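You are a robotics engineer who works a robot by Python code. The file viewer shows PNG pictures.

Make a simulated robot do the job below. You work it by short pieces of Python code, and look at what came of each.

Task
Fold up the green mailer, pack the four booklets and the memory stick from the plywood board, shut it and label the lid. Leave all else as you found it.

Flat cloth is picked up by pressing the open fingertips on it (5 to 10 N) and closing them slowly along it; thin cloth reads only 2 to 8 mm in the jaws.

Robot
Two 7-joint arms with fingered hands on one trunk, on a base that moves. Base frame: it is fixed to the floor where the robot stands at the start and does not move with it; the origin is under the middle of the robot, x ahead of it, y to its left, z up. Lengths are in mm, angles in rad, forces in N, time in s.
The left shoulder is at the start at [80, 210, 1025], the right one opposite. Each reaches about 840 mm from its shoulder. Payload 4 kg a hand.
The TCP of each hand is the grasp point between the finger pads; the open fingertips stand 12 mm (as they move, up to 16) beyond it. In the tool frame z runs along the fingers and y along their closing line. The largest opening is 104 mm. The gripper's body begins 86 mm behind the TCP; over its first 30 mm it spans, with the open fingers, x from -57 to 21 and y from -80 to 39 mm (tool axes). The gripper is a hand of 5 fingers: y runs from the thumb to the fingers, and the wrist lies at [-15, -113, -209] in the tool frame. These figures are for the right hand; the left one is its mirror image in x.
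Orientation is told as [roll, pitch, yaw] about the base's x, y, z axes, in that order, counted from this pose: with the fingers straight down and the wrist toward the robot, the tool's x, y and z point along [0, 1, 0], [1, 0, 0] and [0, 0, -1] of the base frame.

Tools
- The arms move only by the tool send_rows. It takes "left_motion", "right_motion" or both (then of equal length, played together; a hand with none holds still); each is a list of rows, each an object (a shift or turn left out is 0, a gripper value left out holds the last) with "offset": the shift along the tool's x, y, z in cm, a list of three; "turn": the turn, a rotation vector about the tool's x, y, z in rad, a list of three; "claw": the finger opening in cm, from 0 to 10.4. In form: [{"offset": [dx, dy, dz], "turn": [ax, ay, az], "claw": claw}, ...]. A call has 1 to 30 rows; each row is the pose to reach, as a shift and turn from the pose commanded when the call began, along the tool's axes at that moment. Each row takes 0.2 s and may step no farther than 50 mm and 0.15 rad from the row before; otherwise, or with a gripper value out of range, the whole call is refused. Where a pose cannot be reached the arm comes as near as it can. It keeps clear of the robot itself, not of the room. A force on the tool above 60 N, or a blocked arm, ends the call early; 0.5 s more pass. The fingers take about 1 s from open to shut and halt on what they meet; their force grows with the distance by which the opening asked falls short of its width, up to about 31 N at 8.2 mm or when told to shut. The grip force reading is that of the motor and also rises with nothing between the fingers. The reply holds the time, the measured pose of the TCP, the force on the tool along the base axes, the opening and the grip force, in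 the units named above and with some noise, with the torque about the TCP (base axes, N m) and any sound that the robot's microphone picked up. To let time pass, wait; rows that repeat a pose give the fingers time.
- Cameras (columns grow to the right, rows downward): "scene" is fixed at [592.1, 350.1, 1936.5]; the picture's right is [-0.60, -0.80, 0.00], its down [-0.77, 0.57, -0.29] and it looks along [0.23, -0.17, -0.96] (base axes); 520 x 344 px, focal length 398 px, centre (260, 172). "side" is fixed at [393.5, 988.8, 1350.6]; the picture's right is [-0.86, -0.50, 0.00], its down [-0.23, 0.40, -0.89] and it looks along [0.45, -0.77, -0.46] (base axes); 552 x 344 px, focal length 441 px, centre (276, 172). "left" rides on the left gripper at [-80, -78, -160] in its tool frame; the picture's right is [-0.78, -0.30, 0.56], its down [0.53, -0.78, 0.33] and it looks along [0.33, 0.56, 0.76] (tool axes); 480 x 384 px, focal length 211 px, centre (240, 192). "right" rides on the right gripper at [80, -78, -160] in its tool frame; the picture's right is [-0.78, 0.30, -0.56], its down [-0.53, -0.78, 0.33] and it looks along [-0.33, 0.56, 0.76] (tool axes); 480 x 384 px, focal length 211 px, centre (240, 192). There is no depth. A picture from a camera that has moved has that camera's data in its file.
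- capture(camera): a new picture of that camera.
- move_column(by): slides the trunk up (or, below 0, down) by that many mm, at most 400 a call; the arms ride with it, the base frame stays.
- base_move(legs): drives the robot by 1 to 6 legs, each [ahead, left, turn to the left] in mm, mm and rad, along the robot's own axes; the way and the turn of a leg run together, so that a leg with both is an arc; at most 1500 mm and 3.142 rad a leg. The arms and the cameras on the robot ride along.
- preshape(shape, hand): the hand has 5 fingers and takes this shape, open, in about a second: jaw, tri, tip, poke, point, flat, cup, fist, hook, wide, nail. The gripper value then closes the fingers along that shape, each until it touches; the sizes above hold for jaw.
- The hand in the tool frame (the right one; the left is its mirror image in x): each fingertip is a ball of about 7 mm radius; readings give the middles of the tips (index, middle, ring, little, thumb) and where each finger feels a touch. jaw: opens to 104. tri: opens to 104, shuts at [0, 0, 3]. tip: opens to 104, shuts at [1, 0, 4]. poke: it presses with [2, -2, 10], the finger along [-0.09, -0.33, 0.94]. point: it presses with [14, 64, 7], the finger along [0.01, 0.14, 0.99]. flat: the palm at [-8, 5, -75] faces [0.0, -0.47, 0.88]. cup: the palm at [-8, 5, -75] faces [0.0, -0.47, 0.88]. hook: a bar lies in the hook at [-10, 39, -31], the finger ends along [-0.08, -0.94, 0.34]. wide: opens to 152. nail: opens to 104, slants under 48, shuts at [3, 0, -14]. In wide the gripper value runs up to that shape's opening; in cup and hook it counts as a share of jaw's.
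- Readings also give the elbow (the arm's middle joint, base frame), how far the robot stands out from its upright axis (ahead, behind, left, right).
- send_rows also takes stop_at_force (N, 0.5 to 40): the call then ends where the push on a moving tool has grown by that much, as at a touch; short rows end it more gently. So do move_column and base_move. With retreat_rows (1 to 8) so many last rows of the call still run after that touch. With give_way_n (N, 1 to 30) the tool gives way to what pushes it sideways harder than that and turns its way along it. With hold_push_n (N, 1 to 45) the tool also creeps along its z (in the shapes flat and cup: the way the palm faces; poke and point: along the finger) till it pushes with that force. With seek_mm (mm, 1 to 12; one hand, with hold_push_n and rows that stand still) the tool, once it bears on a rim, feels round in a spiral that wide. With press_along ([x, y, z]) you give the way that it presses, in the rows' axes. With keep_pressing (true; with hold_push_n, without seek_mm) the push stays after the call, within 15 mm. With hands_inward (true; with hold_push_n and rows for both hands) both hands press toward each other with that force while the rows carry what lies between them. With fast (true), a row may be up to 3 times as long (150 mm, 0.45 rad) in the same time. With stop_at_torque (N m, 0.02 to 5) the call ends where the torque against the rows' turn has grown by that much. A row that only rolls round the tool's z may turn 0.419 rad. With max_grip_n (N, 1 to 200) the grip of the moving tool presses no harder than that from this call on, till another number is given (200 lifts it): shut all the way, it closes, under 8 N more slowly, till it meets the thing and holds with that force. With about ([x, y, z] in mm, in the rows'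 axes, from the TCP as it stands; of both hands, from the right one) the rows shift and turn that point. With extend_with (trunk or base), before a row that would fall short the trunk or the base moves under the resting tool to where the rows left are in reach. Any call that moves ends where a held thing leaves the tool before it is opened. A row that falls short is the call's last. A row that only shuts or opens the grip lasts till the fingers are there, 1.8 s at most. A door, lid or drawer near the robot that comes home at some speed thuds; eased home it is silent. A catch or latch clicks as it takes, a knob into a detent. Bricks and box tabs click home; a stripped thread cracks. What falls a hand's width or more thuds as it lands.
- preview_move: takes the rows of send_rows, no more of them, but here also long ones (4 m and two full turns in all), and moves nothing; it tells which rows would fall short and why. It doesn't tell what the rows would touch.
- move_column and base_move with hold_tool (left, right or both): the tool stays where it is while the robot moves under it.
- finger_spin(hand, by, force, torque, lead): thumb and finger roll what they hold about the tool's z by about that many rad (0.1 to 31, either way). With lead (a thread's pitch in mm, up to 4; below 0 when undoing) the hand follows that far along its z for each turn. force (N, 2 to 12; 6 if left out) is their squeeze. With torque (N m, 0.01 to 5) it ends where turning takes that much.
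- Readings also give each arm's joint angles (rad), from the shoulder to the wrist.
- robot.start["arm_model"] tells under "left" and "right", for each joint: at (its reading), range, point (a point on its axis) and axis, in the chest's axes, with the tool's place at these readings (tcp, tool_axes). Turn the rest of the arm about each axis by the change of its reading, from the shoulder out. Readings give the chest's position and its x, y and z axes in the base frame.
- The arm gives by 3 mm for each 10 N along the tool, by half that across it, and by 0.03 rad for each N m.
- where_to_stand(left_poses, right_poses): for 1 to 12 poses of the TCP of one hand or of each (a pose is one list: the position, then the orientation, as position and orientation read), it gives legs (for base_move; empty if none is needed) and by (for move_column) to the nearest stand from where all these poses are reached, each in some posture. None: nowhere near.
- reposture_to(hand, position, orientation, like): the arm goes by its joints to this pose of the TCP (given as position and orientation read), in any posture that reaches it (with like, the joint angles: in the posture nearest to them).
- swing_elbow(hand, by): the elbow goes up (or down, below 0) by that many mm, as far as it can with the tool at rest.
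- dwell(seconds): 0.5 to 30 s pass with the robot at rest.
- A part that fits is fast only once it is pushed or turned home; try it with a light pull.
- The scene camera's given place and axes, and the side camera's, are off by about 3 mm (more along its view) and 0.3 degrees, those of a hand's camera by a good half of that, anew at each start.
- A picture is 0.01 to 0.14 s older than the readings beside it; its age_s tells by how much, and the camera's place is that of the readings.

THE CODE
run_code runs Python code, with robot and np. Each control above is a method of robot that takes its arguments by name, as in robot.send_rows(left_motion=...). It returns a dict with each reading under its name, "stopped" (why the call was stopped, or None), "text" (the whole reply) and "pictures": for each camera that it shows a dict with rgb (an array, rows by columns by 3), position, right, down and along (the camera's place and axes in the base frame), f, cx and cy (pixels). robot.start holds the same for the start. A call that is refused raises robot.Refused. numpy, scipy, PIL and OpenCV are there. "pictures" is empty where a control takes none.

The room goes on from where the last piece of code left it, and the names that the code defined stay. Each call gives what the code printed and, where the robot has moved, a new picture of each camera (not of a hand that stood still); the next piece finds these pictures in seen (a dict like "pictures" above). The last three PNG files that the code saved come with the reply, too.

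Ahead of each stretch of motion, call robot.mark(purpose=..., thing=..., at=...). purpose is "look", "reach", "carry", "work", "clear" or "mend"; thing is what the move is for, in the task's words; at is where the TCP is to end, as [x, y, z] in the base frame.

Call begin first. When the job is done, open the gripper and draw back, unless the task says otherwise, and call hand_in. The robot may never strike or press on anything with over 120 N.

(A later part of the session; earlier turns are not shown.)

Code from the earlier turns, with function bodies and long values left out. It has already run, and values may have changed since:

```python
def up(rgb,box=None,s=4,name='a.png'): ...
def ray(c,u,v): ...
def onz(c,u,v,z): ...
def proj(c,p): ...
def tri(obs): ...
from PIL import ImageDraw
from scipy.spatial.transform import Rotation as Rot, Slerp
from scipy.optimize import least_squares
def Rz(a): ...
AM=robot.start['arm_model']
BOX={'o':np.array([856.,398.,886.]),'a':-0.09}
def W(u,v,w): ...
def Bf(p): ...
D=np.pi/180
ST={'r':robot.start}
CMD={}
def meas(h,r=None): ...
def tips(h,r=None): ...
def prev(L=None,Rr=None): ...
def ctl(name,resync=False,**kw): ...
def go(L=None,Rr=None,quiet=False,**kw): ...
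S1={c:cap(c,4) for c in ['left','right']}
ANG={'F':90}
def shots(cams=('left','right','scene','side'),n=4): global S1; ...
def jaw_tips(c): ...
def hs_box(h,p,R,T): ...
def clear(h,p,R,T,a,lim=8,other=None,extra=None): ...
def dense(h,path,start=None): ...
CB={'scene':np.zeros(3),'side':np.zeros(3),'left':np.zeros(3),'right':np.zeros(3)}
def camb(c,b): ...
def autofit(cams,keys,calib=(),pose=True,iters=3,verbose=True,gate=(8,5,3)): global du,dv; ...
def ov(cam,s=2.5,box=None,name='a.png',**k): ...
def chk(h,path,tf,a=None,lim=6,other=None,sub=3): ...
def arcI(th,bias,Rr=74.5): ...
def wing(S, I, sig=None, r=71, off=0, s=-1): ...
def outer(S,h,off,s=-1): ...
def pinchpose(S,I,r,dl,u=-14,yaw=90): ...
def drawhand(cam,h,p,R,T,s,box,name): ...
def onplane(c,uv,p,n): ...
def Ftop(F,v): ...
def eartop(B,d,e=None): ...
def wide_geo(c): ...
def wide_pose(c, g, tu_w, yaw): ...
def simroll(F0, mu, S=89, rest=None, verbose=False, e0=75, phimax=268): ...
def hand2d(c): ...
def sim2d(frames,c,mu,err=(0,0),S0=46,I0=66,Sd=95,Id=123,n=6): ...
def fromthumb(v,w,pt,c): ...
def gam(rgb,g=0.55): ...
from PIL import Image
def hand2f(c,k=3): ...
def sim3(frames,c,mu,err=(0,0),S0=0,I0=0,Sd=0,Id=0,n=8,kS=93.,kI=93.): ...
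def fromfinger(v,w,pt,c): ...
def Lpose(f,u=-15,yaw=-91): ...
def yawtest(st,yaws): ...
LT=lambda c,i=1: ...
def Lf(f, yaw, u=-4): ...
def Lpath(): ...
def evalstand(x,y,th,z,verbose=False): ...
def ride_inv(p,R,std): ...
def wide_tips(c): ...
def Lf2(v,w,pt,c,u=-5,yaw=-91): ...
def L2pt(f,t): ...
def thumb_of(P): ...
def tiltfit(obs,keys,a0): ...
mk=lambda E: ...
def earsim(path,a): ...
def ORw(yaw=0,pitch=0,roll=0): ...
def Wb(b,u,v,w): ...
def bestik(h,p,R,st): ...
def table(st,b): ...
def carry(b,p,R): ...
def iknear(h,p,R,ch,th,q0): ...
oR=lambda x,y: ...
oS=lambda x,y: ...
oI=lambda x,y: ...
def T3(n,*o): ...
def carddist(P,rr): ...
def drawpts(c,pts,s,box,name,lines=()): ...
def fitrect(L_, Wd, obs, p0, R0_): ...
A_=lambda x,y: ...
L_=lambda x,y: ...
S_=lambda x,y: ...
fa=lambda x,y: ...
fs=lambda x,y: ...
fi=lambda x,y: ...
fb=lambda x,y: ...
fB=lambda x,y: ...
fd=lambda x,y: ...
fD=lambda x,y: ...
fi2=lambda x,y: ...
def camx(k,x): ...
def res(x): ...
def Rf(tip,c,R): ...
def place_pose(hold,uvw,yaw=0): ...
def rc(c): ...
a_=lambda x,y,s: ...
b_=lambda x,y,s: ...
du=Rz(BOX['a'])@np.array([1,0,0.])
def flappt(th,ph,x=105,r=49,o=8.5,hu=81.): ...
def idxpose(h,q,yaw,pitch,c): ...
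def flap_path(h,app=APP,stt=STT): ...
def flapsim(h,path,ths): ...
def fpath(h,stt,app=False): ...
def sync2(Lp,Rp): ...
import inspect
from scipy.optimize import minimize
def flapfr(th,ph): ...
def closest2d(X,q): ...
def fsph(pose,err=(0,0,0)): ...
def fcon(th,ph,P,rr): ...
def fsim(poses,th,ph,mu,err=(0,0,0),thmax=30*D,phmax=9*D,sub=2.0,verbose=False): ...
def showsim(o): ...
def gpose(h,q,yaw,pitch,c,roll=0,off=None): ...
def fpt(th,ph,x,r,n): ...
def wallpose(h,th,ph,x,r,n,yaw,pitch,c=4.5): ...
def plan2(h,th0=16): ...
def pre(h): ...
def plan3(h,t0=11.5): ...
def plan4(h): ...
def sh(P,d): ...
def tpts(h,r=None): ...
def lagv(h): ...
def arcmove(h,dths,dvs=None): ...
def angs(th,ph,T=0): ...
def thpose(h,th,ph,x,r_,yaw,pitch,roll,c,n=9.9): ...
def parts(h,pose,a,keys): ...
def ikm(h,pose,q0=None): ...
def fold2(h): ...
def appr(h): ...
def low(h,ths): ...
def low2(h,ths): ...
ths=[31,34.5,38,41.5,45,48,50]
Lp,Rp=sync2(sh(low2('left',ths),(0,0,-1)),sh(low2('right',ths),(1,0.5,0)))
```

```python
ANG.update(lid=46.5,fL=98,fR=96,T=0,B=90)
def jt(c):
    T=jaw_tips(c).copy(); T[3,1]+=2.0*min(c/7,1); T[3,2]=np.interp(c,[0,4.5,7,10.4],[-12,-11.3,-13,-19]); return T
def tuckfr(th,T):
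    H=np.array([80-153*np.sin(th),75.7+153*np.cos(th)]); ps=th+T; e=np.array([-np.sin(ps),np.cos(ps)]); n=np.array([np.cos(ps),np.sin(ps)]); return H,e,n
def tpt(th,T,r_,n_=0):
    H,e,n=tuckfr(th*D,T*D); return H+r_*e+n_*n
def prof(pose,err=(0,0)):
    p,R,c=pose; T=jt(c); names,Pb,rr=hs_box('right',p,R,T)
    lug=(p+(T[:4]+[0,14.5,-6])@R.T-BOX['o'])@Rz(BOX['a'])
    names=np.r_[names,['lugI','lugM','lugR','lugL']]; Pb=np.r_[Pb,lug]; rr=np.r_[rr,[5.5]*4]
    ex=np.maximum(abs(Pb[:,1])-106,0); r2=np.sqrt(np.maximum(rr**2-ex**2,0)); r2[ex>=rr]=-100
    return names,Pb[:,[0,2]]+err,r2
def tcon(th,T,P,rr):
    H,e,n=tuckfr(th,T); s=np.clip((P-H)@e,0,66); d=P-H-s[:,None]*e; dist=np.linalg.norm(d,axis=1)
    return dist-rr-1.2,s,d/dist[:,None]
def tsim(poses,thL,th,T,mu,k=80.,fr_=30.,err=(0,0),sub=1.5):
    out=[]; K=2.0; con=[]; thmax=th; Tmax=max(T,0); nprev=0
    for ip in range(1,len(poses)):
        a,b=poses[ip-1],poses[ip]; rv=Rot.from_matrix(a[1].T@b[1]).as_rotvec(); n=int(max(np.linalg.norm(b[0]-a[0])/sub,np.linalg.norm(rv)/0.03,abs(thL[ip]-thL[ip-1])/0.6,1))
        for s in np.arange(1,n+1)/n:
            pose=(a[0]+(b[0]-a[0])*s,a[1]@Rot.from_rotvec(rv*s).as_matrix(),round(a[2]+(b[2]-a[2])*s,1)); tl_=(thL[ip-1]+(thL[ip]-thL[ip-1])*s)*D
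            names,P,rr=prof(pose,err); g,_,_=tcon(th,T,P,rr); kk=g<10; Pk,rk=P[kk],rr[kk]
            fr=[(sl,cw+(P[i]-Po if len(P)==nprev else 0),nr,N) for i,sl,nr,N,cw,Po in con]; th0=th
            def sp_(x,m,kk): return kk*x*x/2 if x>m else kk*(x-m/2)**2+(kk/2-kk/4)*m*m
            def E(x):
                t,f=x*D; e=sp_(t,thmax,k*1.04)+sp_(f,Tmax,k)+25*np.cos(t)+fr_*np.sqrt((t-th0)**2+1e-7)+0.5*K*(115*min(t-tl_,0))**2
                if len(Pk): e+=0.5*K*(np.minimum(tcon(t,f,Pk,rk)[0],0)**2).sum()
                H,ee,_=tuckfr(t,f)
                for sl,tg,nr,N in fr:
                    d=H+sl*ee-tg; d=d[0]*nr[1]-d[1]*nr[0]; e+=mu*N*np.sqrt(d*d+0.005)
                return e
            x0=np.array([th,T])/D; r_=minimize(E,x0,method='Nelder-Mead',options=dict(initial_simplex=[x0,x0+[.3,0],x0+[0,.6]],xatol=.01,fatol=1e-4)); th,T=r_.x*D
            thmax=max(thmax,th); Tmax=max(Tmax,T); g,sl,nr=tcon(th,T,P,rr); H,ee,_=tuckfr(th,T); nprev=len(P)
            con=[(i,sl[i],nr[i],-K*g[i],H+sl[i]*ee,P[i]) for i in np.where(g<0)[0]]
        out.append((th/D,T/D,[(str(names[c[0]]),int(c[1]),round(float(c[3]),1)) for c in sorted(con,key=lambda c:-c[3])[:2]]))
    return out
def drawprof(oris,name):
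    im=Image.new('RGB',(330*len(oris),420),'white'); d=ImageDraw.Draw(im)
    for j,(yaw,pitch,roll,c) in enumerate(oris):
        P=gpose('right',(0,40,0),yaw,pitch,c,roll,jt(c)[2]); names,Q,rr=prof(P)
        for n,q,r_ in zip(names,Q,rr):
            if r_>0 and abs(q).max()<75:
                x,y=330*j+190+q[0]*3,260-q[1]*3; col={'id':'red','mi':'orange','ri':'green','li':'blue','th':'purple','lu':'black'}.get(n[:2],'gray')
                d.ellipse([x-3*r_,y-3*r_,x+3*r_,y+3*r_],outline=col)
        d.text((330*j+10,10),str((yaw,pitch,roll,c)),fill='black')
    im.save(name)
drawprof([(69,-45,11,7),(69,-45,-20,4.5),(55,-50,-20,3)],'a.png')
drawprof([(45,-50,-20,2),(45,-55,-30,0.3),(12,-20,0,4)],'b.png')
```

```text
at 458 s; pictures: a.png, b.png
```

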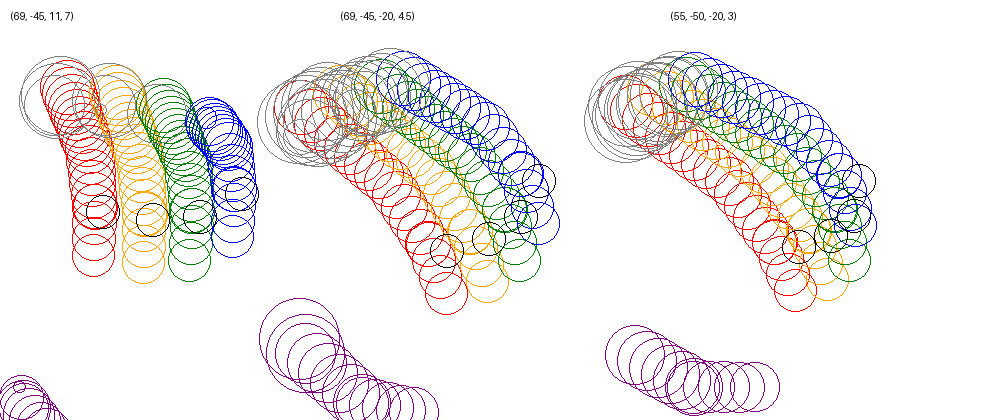

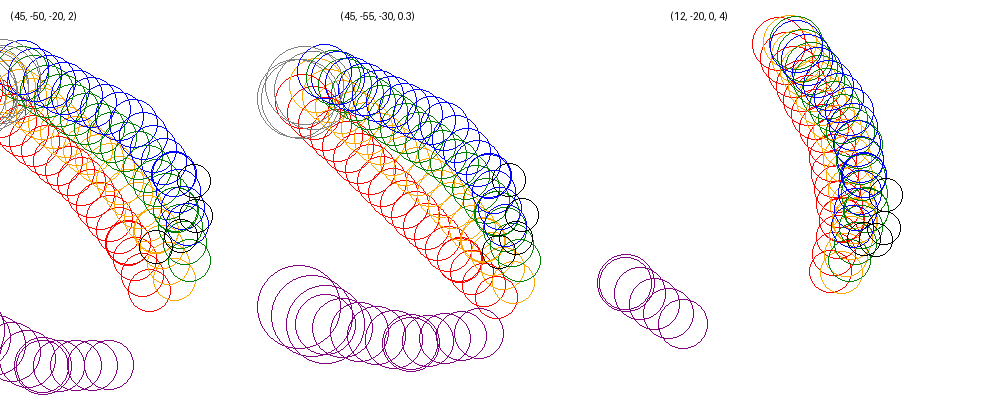

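```python
def seat(ori,which):
    yaw,pitch,roll,c=ori; P=gpose('right',(0,40,0),yaw,pitch,c,roll,jt(c)[2]); Q=np.array([Bf(P[0]+P[1]@t)[[0,2]] for t in jt(c)])
    a,b=Q[which],Q[which+1]; L=np.linalg.norm(b-a); t=(b-a)/L; n=np.array([t[1],-t[0]]); return (a+b)/2+n*np.sqrt(max(8.2**2-L*L/4,9)),Q
def tuckpath(ori,which,v=35,th0=46.5):
    yaw,pitch,roll,c=ori; s,Q=seat(ori,which); out=[]
    def at(q): return gpose('right',(q[0],v,q[1]),yaw,pitch,c,roll,jt(c)[2])
    out.append(at(tpt(th0,0,76,6)-s)); out.append(at(tpt(th0,0,68,1.5)-s))
    ths=[th0,th0]
    for th,T in [(th0+1,8),(th0+1.5,20),(th0+2,35),(th0+2,50),(th0+3,65),(th0+4,78)]:
        out.append(at(tpt(th,T,66)-s)); ths.append(th0)
    return out,ths
for ori,which in [((55,-50,-20,3),1),((55,-50,-20,3),2),((69,-45,-20,4),2),((75,-45,-35,4),1),((75,-45,-35,4),2),((69,-45,0,4),2)]:
    P,ths=tuckpath(ori,which); print(ori,which,seat(ori,which)[0].round(1),ikm('right',P[0]),ikm('right',P[-1]))
    for mu,k,err in [(0.25,80,(0,0)),(0.25,250,(0,0)),(0.5,250,(0,0)),(0.5,250,(3,3)),(0.5,250,(-3,-3))]:
        o=tsim(P,ths,46.5*D,0,mu,k,30,err); print('   ',mu,k,err,' '.join(f'{t:.0f}/{f:.0f}' for t,f,_ in o),o[-1][2])
```

```text
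(55, -50, -20, 3) 1 [ 0.5 -8.2] (0.1, 0.22) (0.0, 0.2)
    0.25 80 (0, 0) 46/-0 46/11 47/22 49/34 49/49 50/65 51/78 [('ring3', 59, 1.6), ('mid3', 66, 0.3)]
    0.25 250 (0, 0) 46/0 46/11 47/21 49/32 49/47 50/63 51/77 [('ring3', 60, 4.2), ('mid3', 66, 1.9)]
    0.5 250 (0, 0) 46/0 46/11 47/21 49/33 49/48 50/63 51/77 [('ring3', 61, 4.5), ('mid3', 66, 1.8)]
    0.5 250 (3, 3) 46/0 46/8 47/20 47/34 47/49 48/65 49/79 [('ring3', 61, 4.7), ('mid3', 66, 1.8)]
    0.5 250 (-3, -3) 46/0 46/10 46/19 46/11 46/11 46/11 46/11 []
(55, -50, -20, 3) 2 [6.7 4.8] (0.1, 0.22) (0.0, 0.12)
    0.25 80 (0, 0) 46/-0 46/0 46/0 46/0 46/0 46/0 46/0 []
    0.25 250 (0, 0) 46/0 46/0 46/0 46/0 46/0 46/0 46/0 []
    0.5 250 (0, 0) 46/0 46/0 46/0 46/0 46/0 46/0 46/0 []
    0.5 250 (3, 3) 46/-2 46/0 46/0 46/0 46/0 46/0 46/0 []
    0.5 250 (-3, -3) 46/0 46/0 46/0 46/0 46/0 46/0 46/0 []
(69, -45, -20, 4) 2 [7.1 4.1] (0.0, 0.2) (0.1, 0.0)
    0.25 80 (0, 0) 46/-0 46/11 47/22 49/34 49/49 50/64 51/78 [('lit3', 61, 1.8), ('ring3', 66, 0.5)]
    0.25 250 (0, 0) 46/0 46/11 47/21 49/32 49/47 50/63 51/77 [('lit3', 61, 4.8), ('ring3', 66, 1.3)]
    0.5 250 (0, 0) 46/0 46/10 47/21 48/34 49/47 50/63 51/77 [('lit3', 61, 5.1), ('ring3', 66, 1.4)]
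    0.5 250 (3, 3) 46/-2 46/8 47/19 48/34 47/49 48/65 49/78 [('lit3', 61, 5.2), ('ring3', 66, 1.4)]
    0.5 250 (-3, -3) 46/0 46/0 46/0 46/0 46/0 46/0 46/0 []
(75, -45, -35, 4) 1 [-0.3 -8.2] (0.1, 0.21) (0.2, 0.0)
    0.25 80 (0, 0) 46/-0 46/11 47/22 49/34 49/49 50/65 51/78 [('ring3', 59, 1.7), ('mid3', 66, 0.3)]
    0.25 250 (0, 0) 46/0 46/11 48/20 50/31 49/46 50/62 51/77 [('ring3', 59, 5.0), ('mid3', 66, 2.0)]
    0.5 250 (0, 0) 46/0 46/11 48/21 49/32 49/46 50/62 51/77 [('ring3', 60, 5.6), ('mid3', 66, 2.0)]
    0.5 250 (3, 3) 46/-1 46/8 47/20 48/33 48/48 48/64 49/79 [('ring3', 60, 5.7), ('mid3', 66, 2.0)]
    0.5 250 (-3, -3) 46/1 46/13 48/22 51/30 51/45 52/60 52/75 [('ring3', 60, 5.4), ('mid3', 66, 1.9)]
(75, -45, -35, 4) 2 [5.5 6.1] (0.1, 0.22) (0.3, 0.0)
    0.25 80 (0, 0) 46/-1 46/0 46/0 46/0 46/0 46/0 46/0 []
    0.25 250 (0, 0) 46/0 46/0 46/0 46/0 46/0 46/0 46/0 []
    0.5 250 (0, 0) 46/0 46/0 46/0 46/0 46/0 46/0 46/0 []
    0.5 250 (3, 3) 46/-3 46/7 46/20 47/35 47/50 48/65 49/78 [('lit3', 63, 4.9), ('ring3', 66, 2.0)]
    0.5 250 (-3, -3) 46/0 46/0 46/0 46/0 46/0 46/0 46/0 []
(69, -45, 0, 4) 2 [8.  1.7] (0.0, 0.34) (0.0, 0.49)
    0.25 80 (0, 0) 46/-0 46/11 48/19 49/34 49/50 50/66 64/55 [('ring3', 42, 1.1)]
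    0.25 250 (0, 0) 46/0 46/11 49/17 49/32 49/48 50/65 51/79 [('lit3', 55, 5.4), ('ring3', 66, 1.0)]
    0.5 250 (0, 0) 46/0 46/11 48/18 49/32 49/48 50/64 51/79 [('lit3', 56, 5.9), ('ring3', 66, 0.5)]
    0.5 250 (3, 3) 46/-2 46/8 47/19 48/34 47/50 48/66 50/81 [('lit3', 56, 6.0), ('ring3', 66, 0.4)]
    0.5 250 (-3, -3) 46/3 46/14 49/19 51/30 51/46 52/62 53/77 [('lit3', 56, 5.7), ('ring3', 66, 0.5)]
at 458 s; pictures: none, as the robot has not moved
```

```python
r=ST['r']; chest=np.array(r['chest position']); head=r['robot x, y, heading'][2]
Q0={h:np.array(r[h+'_joint angles']) for h in ('left','right')}; print(Q0)
def ringpose(ori,q,v): 
    yaw,pitch,roll,c=ori; return gpose('right',(q[0],v,q[1]),yaw,pitch,c,roll,jt(c)[2])
for ori in [(55,-50,-20,3),(62,-45,-20,3),(62,-55,-20,3),(62,-35,-20,3),(50,-45,-15,3),(69,-45,-15,3),(45,-40,-15,3)]:
    s=str(ori)
    for v in (15,45):
        q0=Q0['right']
        for q in [(-75,240),(-108,180),(-85,130),(-80,95)]:
            P=ringpose(ori,q,v); qq,e=iknear('right',P[0],P[1],chest,head,q0); q0=qq; lo,hi=np.array(AM['right']['range']).T; m=np.minimum(qq-lo,hi-qq)
            s+=f' {e:.0f}/{m.min():.2f}j{m.argmin()+1}'
        s+=' |'
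    print(s,'wrist',(P[0]+P[1]@np.array([-15,-113,-209])).round(),'cam',(P[0]+P[1]@np.array([86,-88,-173])).round())
drawprof([(62,-45,-20,3),(50,-45,-15,3),(62,-55,-20,3)],'a.png')
```

```text
{'left': array([ 1.3,  0.8, -1.2,  1.4,  2.2, -1.4, -1.3]), 'right': array([ 0.8,  0.9, -1.5,  1.6,  2.2, -0.7, -1.2])}
(55, -50, -20, 3) 0/0.20j5 0/0.34j4 0/0.37j3 0/0.31j3 | 0/0.20j5 0/0.28j4 0/0.26j3 0/0.21j3 | wrist [450. 182. 996.] cam [431. 288. 971.]
(62, -45, -20, 3) 2/0.00j5 0/0.26j5 0/0.25j3 0/0.19j3 | 0/0.00j5 0/0.23j4 0/0.28j3 0/0.21j3 | wrist [ 468.  159. 1016.] cam [435. 259. 985.]
(62, -55, -20, 3) 0/0.31j4 0/0.35j3 0/0.30j3 0/0.25j3 | 0/0.25j4 0/0.25j3 0/0.21j3 0/0.17j3 | wrist [466. 156. 975.] cam [436. 260. 956.]
(62, -35, -20, 3) 26/0.00j5 6/0.00j5 0/0.07j5 0/0.21j5 | 17/0.00j5 3/0.00j5 0/0.16j5 0/0.25j3 | wrist [ 473.  167. 1056.] cam [ 438.  263. 1014.]
(50, -45, -15, 3) 0/0.00j5 0/0.30j4 0/0.45j5 0/0.38j3 | 1/0.00j5 0/0.23j4 0/0.35j3 0/0.27j3 | wrist [ 450.  188. 1020.] cam [432. 293. 995.]
(69, -45, -15, 3) 0/0.00j5 0/0.29j4 0/0.39j3 0/0.34j3 | 0/0.25j4 0/0.25j4 0/0.43j4 0/0.53j4 | wrist [ 500.  124. 1020.] cam [449. 218. 995.]
(45, -40, -15, 3) 0/0.00j5 0/0.27j5 0/0.35j5 0/0.43j5 | 0/0.00j5 0/0.23j4 0/0.37j5 0/0.37j3 | wrist [ 444.  210. 1041.] cam [ 433.  315. 1010.]
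at 458 s; pictures: a.png
```

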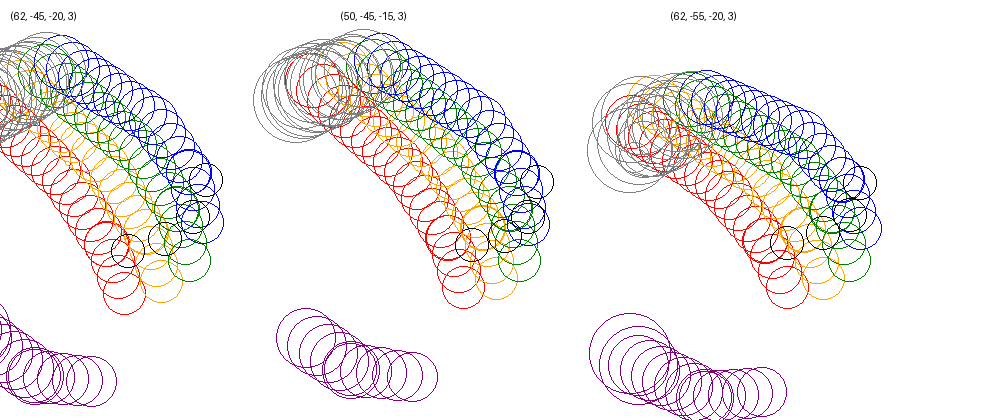

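```python
ORI=(66,-54,-21,3.6); VT=25; TH0=48.5
s_,Q_=seat(ORI,1); print(s_,Q_.round(1))
def tpath(th0=TH0):
    P=[ringpose(ORI,tpt(th0,0,80,9)-s_,VT),ringpose(ORI,tpt(th0,0,69,0.5)-s_,VT)]; L=[th0,th0]
    for th,T in [(th0+.7,9),(th0+1,21),(th0+1.5,35),(th0+2,50),(th0+2.5,64),(th0+3,77)]:
        P.append(ringpose(ORI,tpt(th,T,66)-s_,VT)); L.append(th0)
    for th,T,rc_,tl_ in [(th0+4,88,55,th0+1),(55,98,50,54),(60,100,45,60),(64,99,41,64),(68,98,37,68)]:
        P.append(ringpose(ORI,tpt(th,T,rc_,8.3),VT)); L.append(tl_)
    return P,L
P,L=tpath()
print([Bf(p+R@jt(c)[2]).round().tolist() for p,R,c in P])
for mu,k,err in [(0.25,80,(0,0)),(0.25,250,(0,0)),(0.6,80,(0,0)),(0.5,250,(3,3)),(0.5,250,(-3,-3)),(0.5,80,(-5,-3)),(0.3,80,(5,5)),(0.5,80,(3,-3)),(0.5,80,(-3,3))]:
    o=tsim(P,L,TH0*D,0,mu,k,30,err); print('   ',mu,k,err,' '.join(f'{t:.0f}/{f:.0f}' for t,f,_ in o),o[-1][2])
print(clear('right',*P[-1][:2],jt(3.6),angs(68,88,98),12))
print([ikm('right',p) for p in P])
```

```text
[-1.5 -8.1] [[-22.3  -9.8]
 [ -9.5  -6.2]
 [ -0.    0. ]
 [  4.3  10.7]
 [-30.6 -48.7]]
[[-87.0, -25.0, 245.0], [-84.0, -25.0, 231.0], [-90.0, -25.0, 219.0], [-97.0, -25.0, 205.0], [-101.0, -25.0, 188.0], [-101.0, -25.0, 169.0], [-97.0, -25.0, 152.0], [-90.0, -25.0, 138.0], [-83.0, -25.0, 132.0], [-75.0, -25.0, 123.0], [-76.0, -25.0, 113.0], [-77.0, -25.0, 106.0], [-79.0, -25.0, 99.0]]
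    0.25 80 (0, 0) 48/0 48/11 49/21 50/34 51/50 52/64 65/47 69/44 75/40 79/36 81/33 84/32 [('mid3', 14, 1.4), ('th2', 66, 0.5)]
    0.25 250 (0, 0) 48/0 48/11 50/20 51/32 51/48 52/63 65/48 69/45 74/42 78/39 81/36 83/36 [('mid3', 15, 2.7), ('ring3', 3, 1.0)]
    0.6 80 (0, 0) 48/0 48/11 49/21 50/34 51/50 51/64 52/78 52/87 54/97 59/99 63/98 67/98 [('lit3', 28, 3.4), ('ring3', 39, 0.9)]
    0.5 250 (3, 3) 48/0 48/8 48/20 49/34 49/50 50/65 50/79 50/88 53/97 58/99 62/99 66/98 [('lit3', 28, 7.3), ('ring3', 39, 5.1)]
    0.5 250 (-3, -3) 48/1 48/14 50/22 52/30 53/46 53/61 54/74 53/83 54/94 59/96 63/94 66/93 [('lit3', 34, 5.1), ('ring3', 45, 4.7)]
    0.5 80 (-5, -3) 48/0 48/0 48/0 48/0 48/0 48/0 48/0 49/0 54/0 60/0 64/0 68/0 []
    0.3 80 (5, 5) 48/0 48/6 48/19 48/35 48/52 49/67 63/51 68/47 73/39 77/38 79/34 82/31 [('mid3', 10, 4.8), ('th1', 66, 3.6)]
    0.5 80 (3, -3) 48/0 48/13 48/25 49/41 50/55 51/69 52/82 52/91 54/102 59/104 63/104 67/103 [('lit3', 30, 4.7)]
    0.5 80 (-3, 3) 48/0 48/0 48/0 48/0 48/0 48/0 48/0 49/0 54/0 60/0 64/0 68/-7 [('lit1', 35, 0.3), ('lit2', 35, 0.3)]
{'lit3/T': -2, 'ring3/T': -1, 'mid3/T': 7, 'lit2/T': 7, 'ring2/T': 8, 'mid3/F': 10, 'lit2/lid': 11, 'lit3/lid': 11}
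[(0.0, 0.25), (0.0, 0.28), (0.1, 0.08), (0.1, 0.0), (0.2, 0.0), (0.3, 0.0), (0.4, 0.0), (0.6, 0.0), (0.7, 0.0), (0.0, 0.26), (0.0, 0.24), (0.0, 0.22), (0.0, 0.21)]
at 458 s; pictures: none, as the robot has not moved
```

```python
def oriT(T,A=(72,-48,3),B=(70,-53,-24)):
    s=np.clip((T-5)/65,0,1); return tuple(np.array(A)*(1-s)+np.array(B)*s)+(4.0,)
def litpose(ori,q,v):
    yaw,pitch,roll,c=ori; s,Q=seat(ori,2); return ringpose(ori,q-Q[3],v)
def tpath(th0=TH0,of=oriT,bias=(0,0)):
    def st(T,q): o=of(T); return ringpose(o,q-seat(o,2)[0],VT)
    P=[st(0,tpt(th0,0,76,12)+bias),st(0,tpt(th0,0,66,3)+bias)]; L=[th0,th0]
    for th,T in [(th0+1,8),(th0+1,20),(th0+1,34),(th0+1,49),(th0+1,63),(th0+1,76),(th0+1.5,87)]:
        P.append(st(T,tpt(th,T,66))); L.append(th0)
    for th,T,rc_,tl_ in [(52,98,54,51),(57,101,47,57),(62,100,40,62),(67,99,32,67)]:
        P.append(litpose(of(T),tpt(th,T,rc_,8.3),VT)); L.append(tl_)
    return P,L
for T in (0,35,70): print(T,seat(oriT(T),2)[0].round(1),seat(oriT(T),2)[1].round(1).tolist())
P,L=tpath()
print([Bf(p+R@jt(c)[2]).round().tolist() for p,R,c in P])
for mu,k,err in [(0.2,80,(0,0)),(0.25,250,(0,0)),(0.6,80,(0,0)),(0.5,250,(3,3)),(0.5,250,(-3,-3)),(0.5,80,(-5,-3)),(0.3,80,(5,5)),(0.5,80,(3,-3)),(0.5,80,(-3,3)),(0.5,80,(7,0))]:
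    o=tsim(P,L,TH0*D,0,mu,k,30,err); print('   ',mu,k,err,' '.join(f'{t:.0f}/{f:.0f}' for t,f,_ in o),o[-1][2])
print(clear('right',*P[-1][:2],jt(4.0),angs(67,88,99),12))
q0=Q0['right']; s=''
for p in P:
    qq,e=iknear('right',p[0],p[1],chest,head,q0); q0=qq; lo,hi=np.array(AM['right']['range']).T; m=np.minimum(qq-lo,hi-qq); s+=f' {e:.0f}/{m.min():.2f}j{m.argmin()+1}'
print(s)
```

```text
0 [8.1 1.5] [[-31.5, -2.0], [-15.0, -2.7], [-0.0, 0.0], [12.9, 8.1], [-37.1, -41.9]]
35 [8.  1.8] [[-28.4, -6.5], [-13.0, -4.8], [-0.0, 0.0], [9.3, 9.9], [-34.7, -47.0]]
70 [7.4 3.5] [[-22.7, -10.9], [-9.7, -6.8], [-0.0, 0.0], [4.5, 11.1], [-30.0, -52.2]]
[[-92.0, -25.0, 235.0], [-90.0, -25.0, 222.0], [-100.0, -25.0, 209.0], [-106.0, -25.0, 197.0], [-110.0, -25.0, 181.0], [-109.0, -25.0, 163.0], [-105.0, -25.0, 147.0], [-97.0, -25.0, 133.0], [-90.0, -25.0, 122.0], [-79.0, -25.0, 116.0], [-78.0, -25.0, 107.0], [-80.0, -25.0, 101.0], [-81.0, -25.0, 95.0]]
    0.2 80 (0, 0) 48/-2 48/11 50/19 50/32 50/48 50/62 50/75 50/87 50/98 57/100 62/99 67/96 [('lit3', 33, 2.8), ('ring3', 45, 0.8)]
    0.25 250 (0, 0) 48/-1 48/11 50/17 51/29 50/45 50/60 50/74 50/85 50/96 56/99 61/97 66/95 [('lit3', 34, 5.4), ('ring3', 46, 4.3)]
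    0.6 80 (0, 0) 48/-2 48/11 50/19 50/32 50/47 50/62 50/75 50/87 50/98 56/100 61/99 66/97 [('lit3', 34, 2.8), ('ring3', 46, 0.7)]
    0.5 250 (3, 3) 48/6 48/17 50/23 51/34 55/38 55/56 55/71 55/83 55/96 58/100 60/99 65/98 [('lit3', 33, 6.3), ('ring3', 45, 4.4)]
    0.5 250 (-3, -3) 48/2 48/14 51/18 53/27 52/43 52/58 52/72 52/83 51/95 55/98 61/96 66/93 [('lit3', 40, 4.3), ('ring3', 52, 4.0)]
    0.5 80 (-5, -3) 48/2 49/15 51/20 53/26 53/42 52/58 52/71 52/83 52/95 57/97 62/95 67/92 [('lit3', 38, 1.4), ('ring3', 50, 1.3)]
    0.3 80 (5, 5) 48/3 48/15 50/23 54/24 54/42 53/59 64/50 70/46 76/40 79/38 82/34 84/31 [('mid3', 11, 2.4), ('th2', 66, 1.0)]
    0.5 80 (3, -3) 48/10 50/18 53/22 56/25 56/44 56/60 56/74 58/86 58/99 61/103 63/103 66/102 [('lit3', 36, 3.9)]
    0.5 80 (-3, 3) 48/0 48/9 49/19 50/29 51/41 51/57 50/71 50/83 50/95 57/96 62/94 67/91 [('ring3', 44, 1.7), ('lit3', 32, 1.4)]
    0.5 80 (7, 0) 48/6 49/17 52/21 54/31 53/48 54/64 55/77 56/89 56/103 59/107 62/107 66/107 [('lit3', 32, 4.5)]
{'lit3/T': -1, 'ring3/T': 1, 'mid3/F': 7, 'mid3/T': 9, 'lit2/T': 9, 'ring2/T': 10}
 0/0.42j4 0/0.44j4 0/0.41j4 0/0.37j4 0/0.35j4 0/0.21j3 0/0.00j3 0/0.00j3 0/0.00j3 0/0.05j3 0/0.00j3 1/0.00j3 0/0.00j3
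at 458 s; pictures: none, as the robot has not moved
```

```python
ov('scene',6,(140,180,310,310),'a.png')
up(S1['side']['rgb'],(260,80,380,160),8,'b.png')
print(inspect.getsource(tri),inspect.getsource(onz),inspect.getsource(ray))
for h in ('left','right'): print(h,[Bf(t) for t in tips(h)],Bf(CMD[h][0]))
```

```text
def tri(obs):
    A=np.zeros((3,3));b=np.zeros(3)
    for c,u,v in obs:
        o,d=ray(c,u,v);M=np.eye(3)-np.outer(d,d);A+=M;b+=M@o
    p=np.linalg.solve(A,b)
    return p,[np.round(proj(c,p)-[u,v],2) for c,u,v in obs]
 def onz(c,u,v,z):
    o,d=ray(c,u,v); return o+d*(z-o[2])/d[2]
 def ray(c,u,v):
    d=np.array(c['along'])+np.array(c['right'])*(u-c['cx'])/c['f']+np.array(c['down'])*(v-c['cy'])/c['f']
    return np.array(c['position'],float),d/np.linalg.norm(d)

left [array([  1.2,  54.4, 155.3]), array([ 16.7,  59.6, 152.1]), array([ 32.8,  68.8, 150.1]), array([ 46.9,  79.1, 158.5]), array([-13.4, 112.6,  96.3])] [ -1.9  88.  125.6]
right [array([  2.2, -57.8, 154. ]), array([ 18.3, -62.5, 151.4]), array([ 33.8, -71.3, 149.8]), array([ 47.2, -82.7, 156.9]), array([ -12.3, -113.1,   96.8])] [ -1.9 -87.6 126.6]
at 458 s; pictures: a.png, b.png
```

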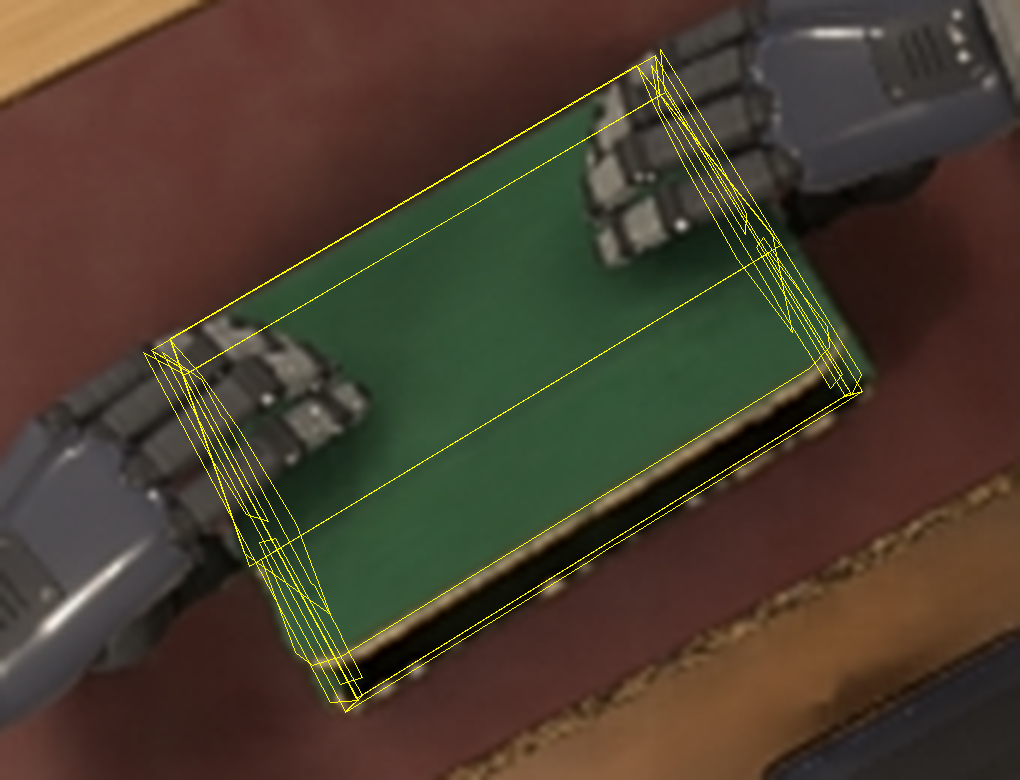

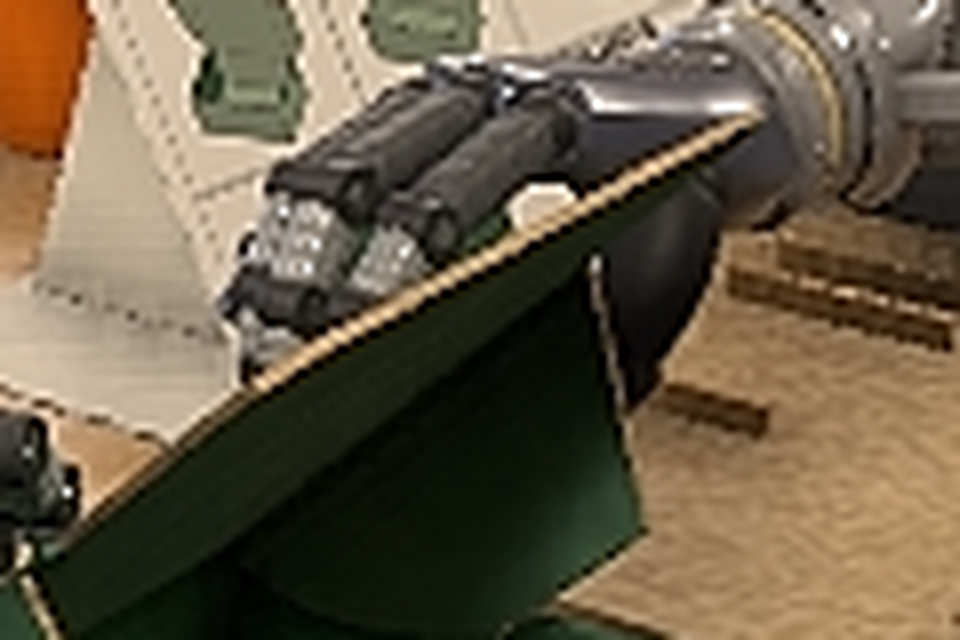

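```python
def edgeline(obs):
    # obs: list of (cam, px); line along box v at (u,w)
    def res(x):
        out=[]
        for c,px in obs:
            a,b=proj(c,W(x[0],-80,x[1])),proj(c,W(x[0],80,x[1])); t=(b-a)/np.linalg.norm(b-a); d=np.array(px)-a; out.append(d[0]*t[1]-d[1]*t[0])
        return out
    s=least_squares(res,[-80,220]); return s.x.round(1),s.fun.round(2)
cS=camb(S1['scene'],CB['scene']); cD=camb(S1['side'],CB['side'])
obs=[(cS,np.array(p)/6+(140,180)) for p in [(400,627),(600,505),(780,397)]]+[(cD,np.array(p)/8+(260,80)) for p in [(330,343),(540,228),(725,128)]]
print(edgeline(obs), tpt(46.5,0,66))
def transit():
    return [gpose('right',(3,76,159),69,-45,7.2,11),gpose('right',(-18,82,188),70,-45,6.6,9),gpose('right',(-48,78,216),70,-46,5.8,7),gpose('right',(-82,58,238),71,-47,5,5),gpose('right',(-110,32,241),72,-48,4.3,4),tpath()[0][0]]
print(Bf(transit()[-1][0]+transit()[-1][1]@jt(4)[0]))
ANG.update(fR=87,lid=47.5)
print(chk('right',transit(),jt,ANG,12))
Rp=dense('right',transit()+tpath()[0][1:]); print(len(Rp))
_=prev(None,Rp)
```

```text
(array([-82.2, 228.2]), array([-0.2, -0.1,  0.3, -0. , -0.1,  0.1])) [-78.9 226.4]
[-123.1  -14.   233. ]
{'th3/fR': (-2, 0), 'idx3/lid': (0, 0), 'idx3/T': (4, 3), 'mid3/T': (6, 4), 'ring3/T': (6, 5), 'mid3/lid': (9, 0), 'th3/SR': (11, 0), 'idx2/lid': (12, 0), 'th3/IR': (12, 0), 'lit3/T': (12, 5)}
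18
every row is in reach
right fingertips at the last pose, as now bent (base frame): [[649.0, 357.0, 978.0], [660.0, 345.0, 981.0], [668.0, 329.0, 984.0], [670.0, 314.0, 996.0], [631.0, 309.0, 916.0]]
at 458 s; pictures: scene, side
```

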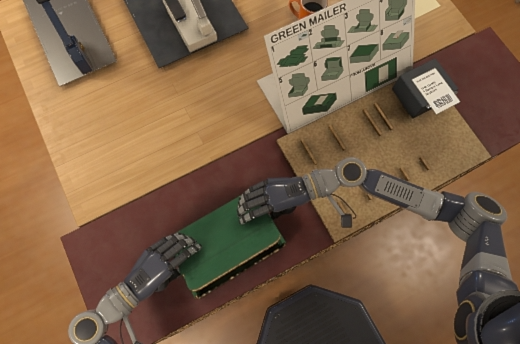

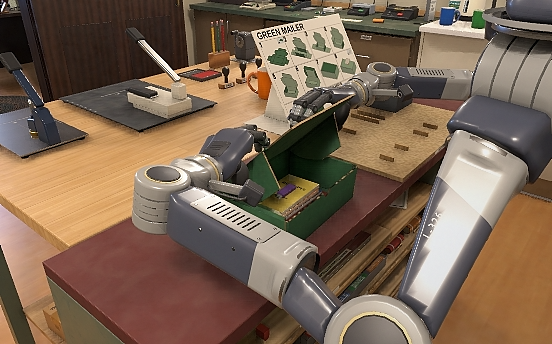

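```python
OFFT=np.array([-2.5,0,1.5])
def transit():
    return [gpose('right',(3,77,160),69,-45,7.2,11),gpose('right',(-18,84,191),70,-45,6.6,9),gpose('right',(-48,79,221),70,-46,5.8,7),gpose('right',(-82,58,246),71,-47,5,5),gpose('right',(-112,32,248),72,-48,4.3,4),sh([tpath()[0][0]],OFFT+[0,0,1])[0]]
print(chk('right',transit(),jt,ANG,12))
pL,RL=CMD['left']
Lp=[(pL+Rz(BOX['a'])@np.array(d,float),RL,7.0) for d in [(0,15,0),(-0.5,25,-0.5),(-1.2,26,-1.5),(-2,26,-2.5),(-2,26,-2.5),(-2,26,-2.5)]]
Lp,Rp=sync2(Lp,transit()); print(len(Rp))
robot.mark(purpose='reach',thing='tuck of the green mailer lid',at=Rp[-1][0].round().tolist())
r=go(Lp,Rp)
for h in ('left','right'): print(h,tpts(h),[Bf(t) for t in tips(h)])
shots(n=4); S1['rightC']=rc(S1['right'])
ANG.update(lid=48.5,fL=87,fR=87)
ov('scene',6,(140,180,310,310),'a.png')
up(S1['side']['rgb'],(250,70,390,180),7,'b.png')
```

```text
{'th3/fR': (-1, 0), 'idx3/lid': (0, 0), 'idx3/T': (9, 3), 'mid3/lid': (10, 0), 'ring3/T': (10, 5), 'idx2/lid': (12, 0), 'th3/SR': (12, 0)}
7
t 460.2 stopped: None
  left box [ -5. 111. 124.] ypr [-69.9 -45.1 -10.3] F [ 1.3 -1.2  2.4] w 70.4 g 0.1 lag [ 1.1  3.  -0.9]
  right box [-121.7  -36.8  220.2] ypr [ 71.1 -48.    3.7] F [ 0.1 -0.3 -0.3] w 40.9 g 0.0 lag [-4.3  1.5 -2.5]
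  > left_touch: [[-8.8, 38.3, 6.2], -, -, -, -]
  > left joints allow a turn about the tool's z of: [1.745, -4.538]
  > right joints allow a turn about the tool's z of: [0.698, -3.491]
left [array([ -3.8,  79.3, 148. ]), None, None, None, None] [array([ -0.3,  79.5, 151.4]), array([ 15.9,  82.3, 149.9]), array([ 31.6,  89.7, 150.1]), array([ 46.2, 100.1, 157.6]), array([-15. , 138. ,  92.2])]
right [] [array([-120.1,  -14.6,  238.6]), array([-104.3,  -19.6,  238.3]), array([-88.7, -26.8, 239.9]), array([-76.5, -38.5, 248.5]), array([-127.6,  -52.8,  196.5])]
at 460 s; pictures: scene, right, left, side, a.png, b.png
```

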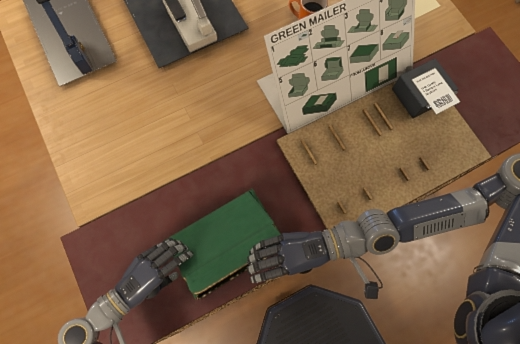

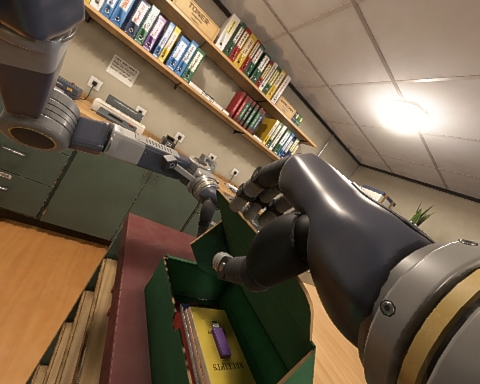

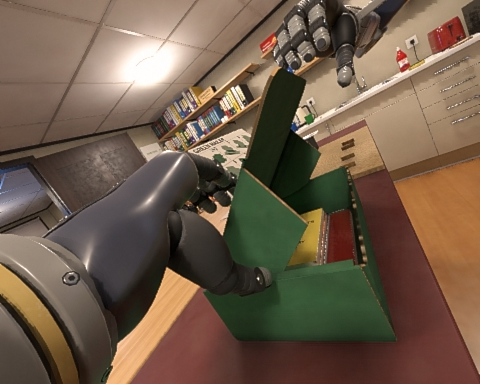

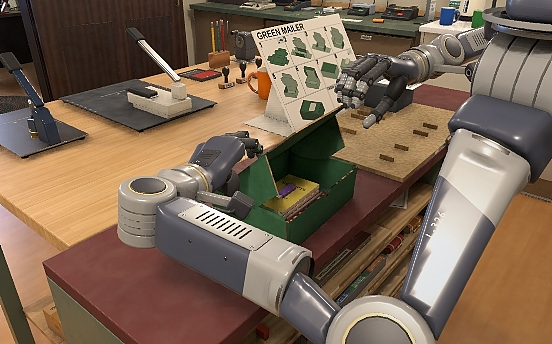

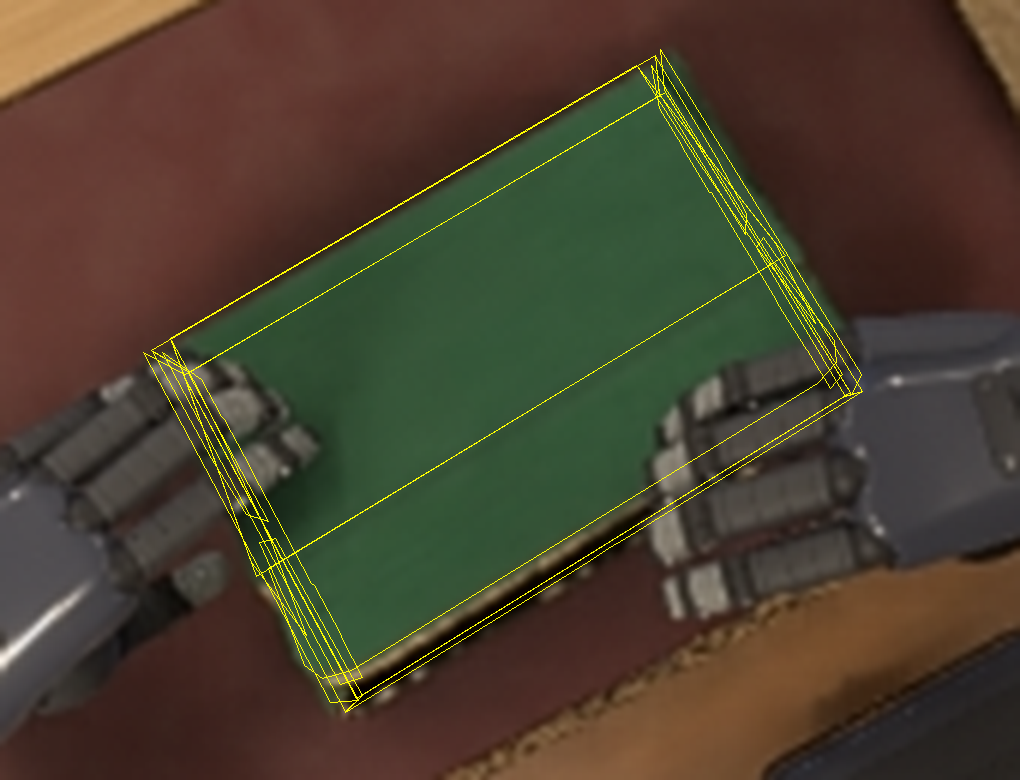

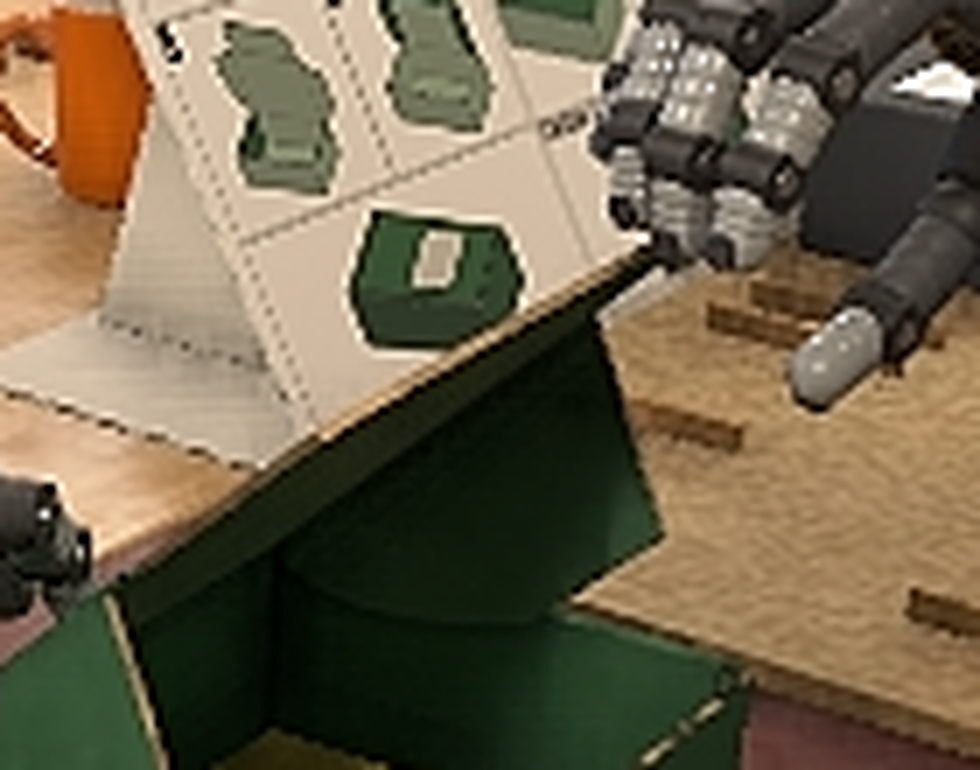

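```python
r=ctl('dwell',False,seconds=1.0)
cS=camb(S1['scene'],CB['scene']); cD=camb(S1['side'],CB['side']); cL=camb(S1['left'],CB['left'])
obs=[(cS,np.array(p)/6+(140,180)) for p in [(400,652),(520,578),(630,511)]]+[(cD,np.array(p)/7+(250,70)) for p in [(340,424),(480,340),(630,253)]]
E_,res_=edgeline(obs); print(E_,res_, tpt(49,0,66)+OFFT[[0,2]])
ANG.update(lid=49)
drawpts(cL,[W(E_[0],v,E_[1]) for v in (95,50,0,-25,-40,-95)]+list(tips('right')),8,(250,0,370,110),'a.png')
print([Bf(t) for t in tips('right')],Bf(CMD['right'][0]))
```

```text
t 461.2 stopped: None
  left box [ -5.2 111.7 124.2] ypr [-70.  -45.1 -10.3] F [ 0.2 -1.1  2.5] w 71.5 g 0.0 lag [ 1.3  2.3 -1.1]
  right box [-121.7  -36.9  220.2] ypr [ 71.  -48.    3.7] F [1.2 0.5 0.8] w 40.5 g 0.1 lag [-4.3  1.6 -2.5]
  > left_mean force: [0.95, -1.09, 2.38]
  > left_touch: [[-9.9, 38.1, 7.4], -, -, -, -]
  > right_mean force: [-0.2, -0.28, 0.0]
[-88.5 223.7] [-0.1 -0.   0.1  0.5 -0.1 -0.5] [-87.8 220.9]
[array([-120. ,  -14.7,  238.6]), array([-104.3,  -19.7,  238.3]), array([-88.7, -26.9, 239.9]), array([-76.5, -38.7, 248.5]), array([-127. ,  -52.2,  197.1])] [-126.   -35.3  217.7]
at 461 s; pictures: scene, side, a.png
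```

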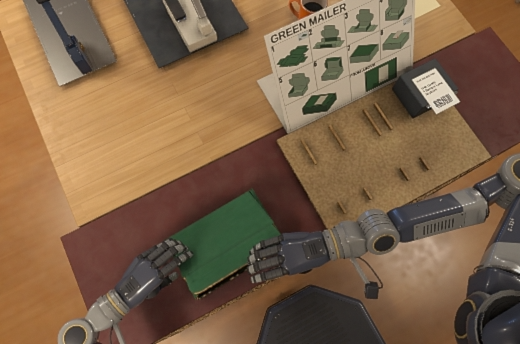

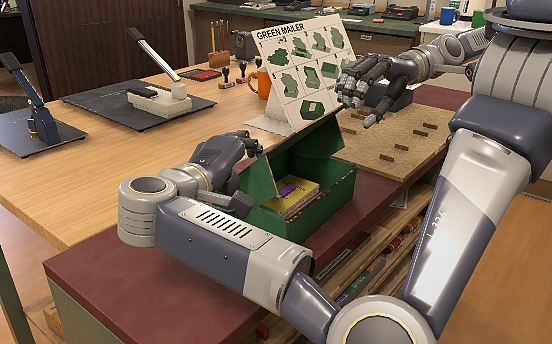

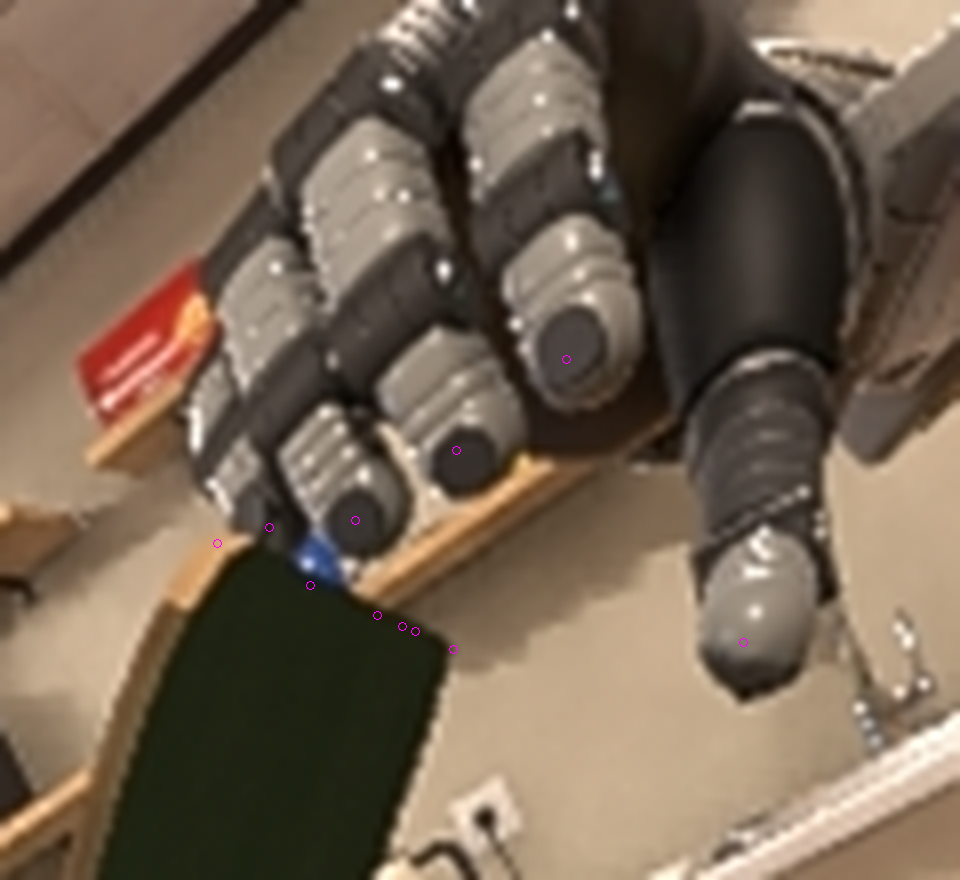

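```python
P,L=tpath()
LAG=np.array([-3.,1,-1])
pre_=sh([P[0]],np.array([-4.5,0,0.5])+LAG)
st1=pre_+sh([P[1]],np.array([-4.5,0,2.9])+LAG)+sh(P[2:6],np.array([-3.8,0,2.3])+LAG)
print([Bf(p+R@jt(c)[2]).round().tolist() for p,R,c in st1])
Rp=dense('right',st1); print(len(Rp))
robot.mark(purpose='work',thing='tuck of the green mailer lid',at=P[-1][0].round().tolist())
r=go(None,Rp)
r=ctl('dwell',False,seconds=0.8)
for h in ('left','right'): print(h,tpts(h),[Bf(t) for t in tips(h)[[0,2,3]]])
shots(n=4); S1['rightC']=rc(S1['right'])
ANG.update(lid=49.5,T=48)
ov('left',3,(170,30,470,360),'a.png')
ov('side',5,(210,80,400,260),'b.png')
```

```text
[[-99.0, -24.0, 234.0], [-98.0, -24.0, 223.0], [-107.0, -24.0, 210.0], [-113.0, -24.0, 198.0], [-117.0, -24.0, 182.0], [-116.0, -24.0, 164.0]]
6
t 462.8 stopped: None
  right box [-147.6  -26.6  140.9] ypr [ 70.8 -51.5 -15.5] F [-3.2  0.7  2.4] w 40.1 g 0.0 lag [ 2.6  0.2 -2.8]
  > right_touch: [-, -, [-33.3, 32.7, -0.8], [-41.3, 27.5, -10.3], -]
  > right joints allow a turn about the tool's z of: [1.92, -1.047]
t 463.6 stopped: None
  left box [ -5.9 112.8 123.3] ypr [-70.1 -45.1 -10.2] F [ 0.3  0.4 -0.1] w 71.3 g 0.1 lag [ 2.   1.2 -0.2]
  right box [-147.9  -26.4  140.7] ypr [ 71.  -51.3 -15.5] F [-2.8 -0.4  2.3] w 40.1 g 0.1 lag [ 3.   0.1 -2.6]
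  > left_mean force: [0.04, 0.25, 0.2]
  > right_mean force: [-2.72, 0.25, 2.94]
  > right_touch: [-, -, [-33.3, 32.1, -1.6], [-41.5, 26.2, -10.2], -]
left [] [array([ -1.3,  80.9, 150.9]), array([ 30.7,  91.4, 149.4]), array([ 45.3, 101.7, 156.9])]
right [None, None, array([-114.1,  -25.5,  172.3]), array([-112.6,  -38.5,  174.2]), None] [array([-145.6,   -5.5,  158.5]), array([-119. ,  -24.7,  166.8]), array([-111.3,  -38. ,  177.7])]
at 464 s; pictures: scene, right, side, a.png, b.png
```

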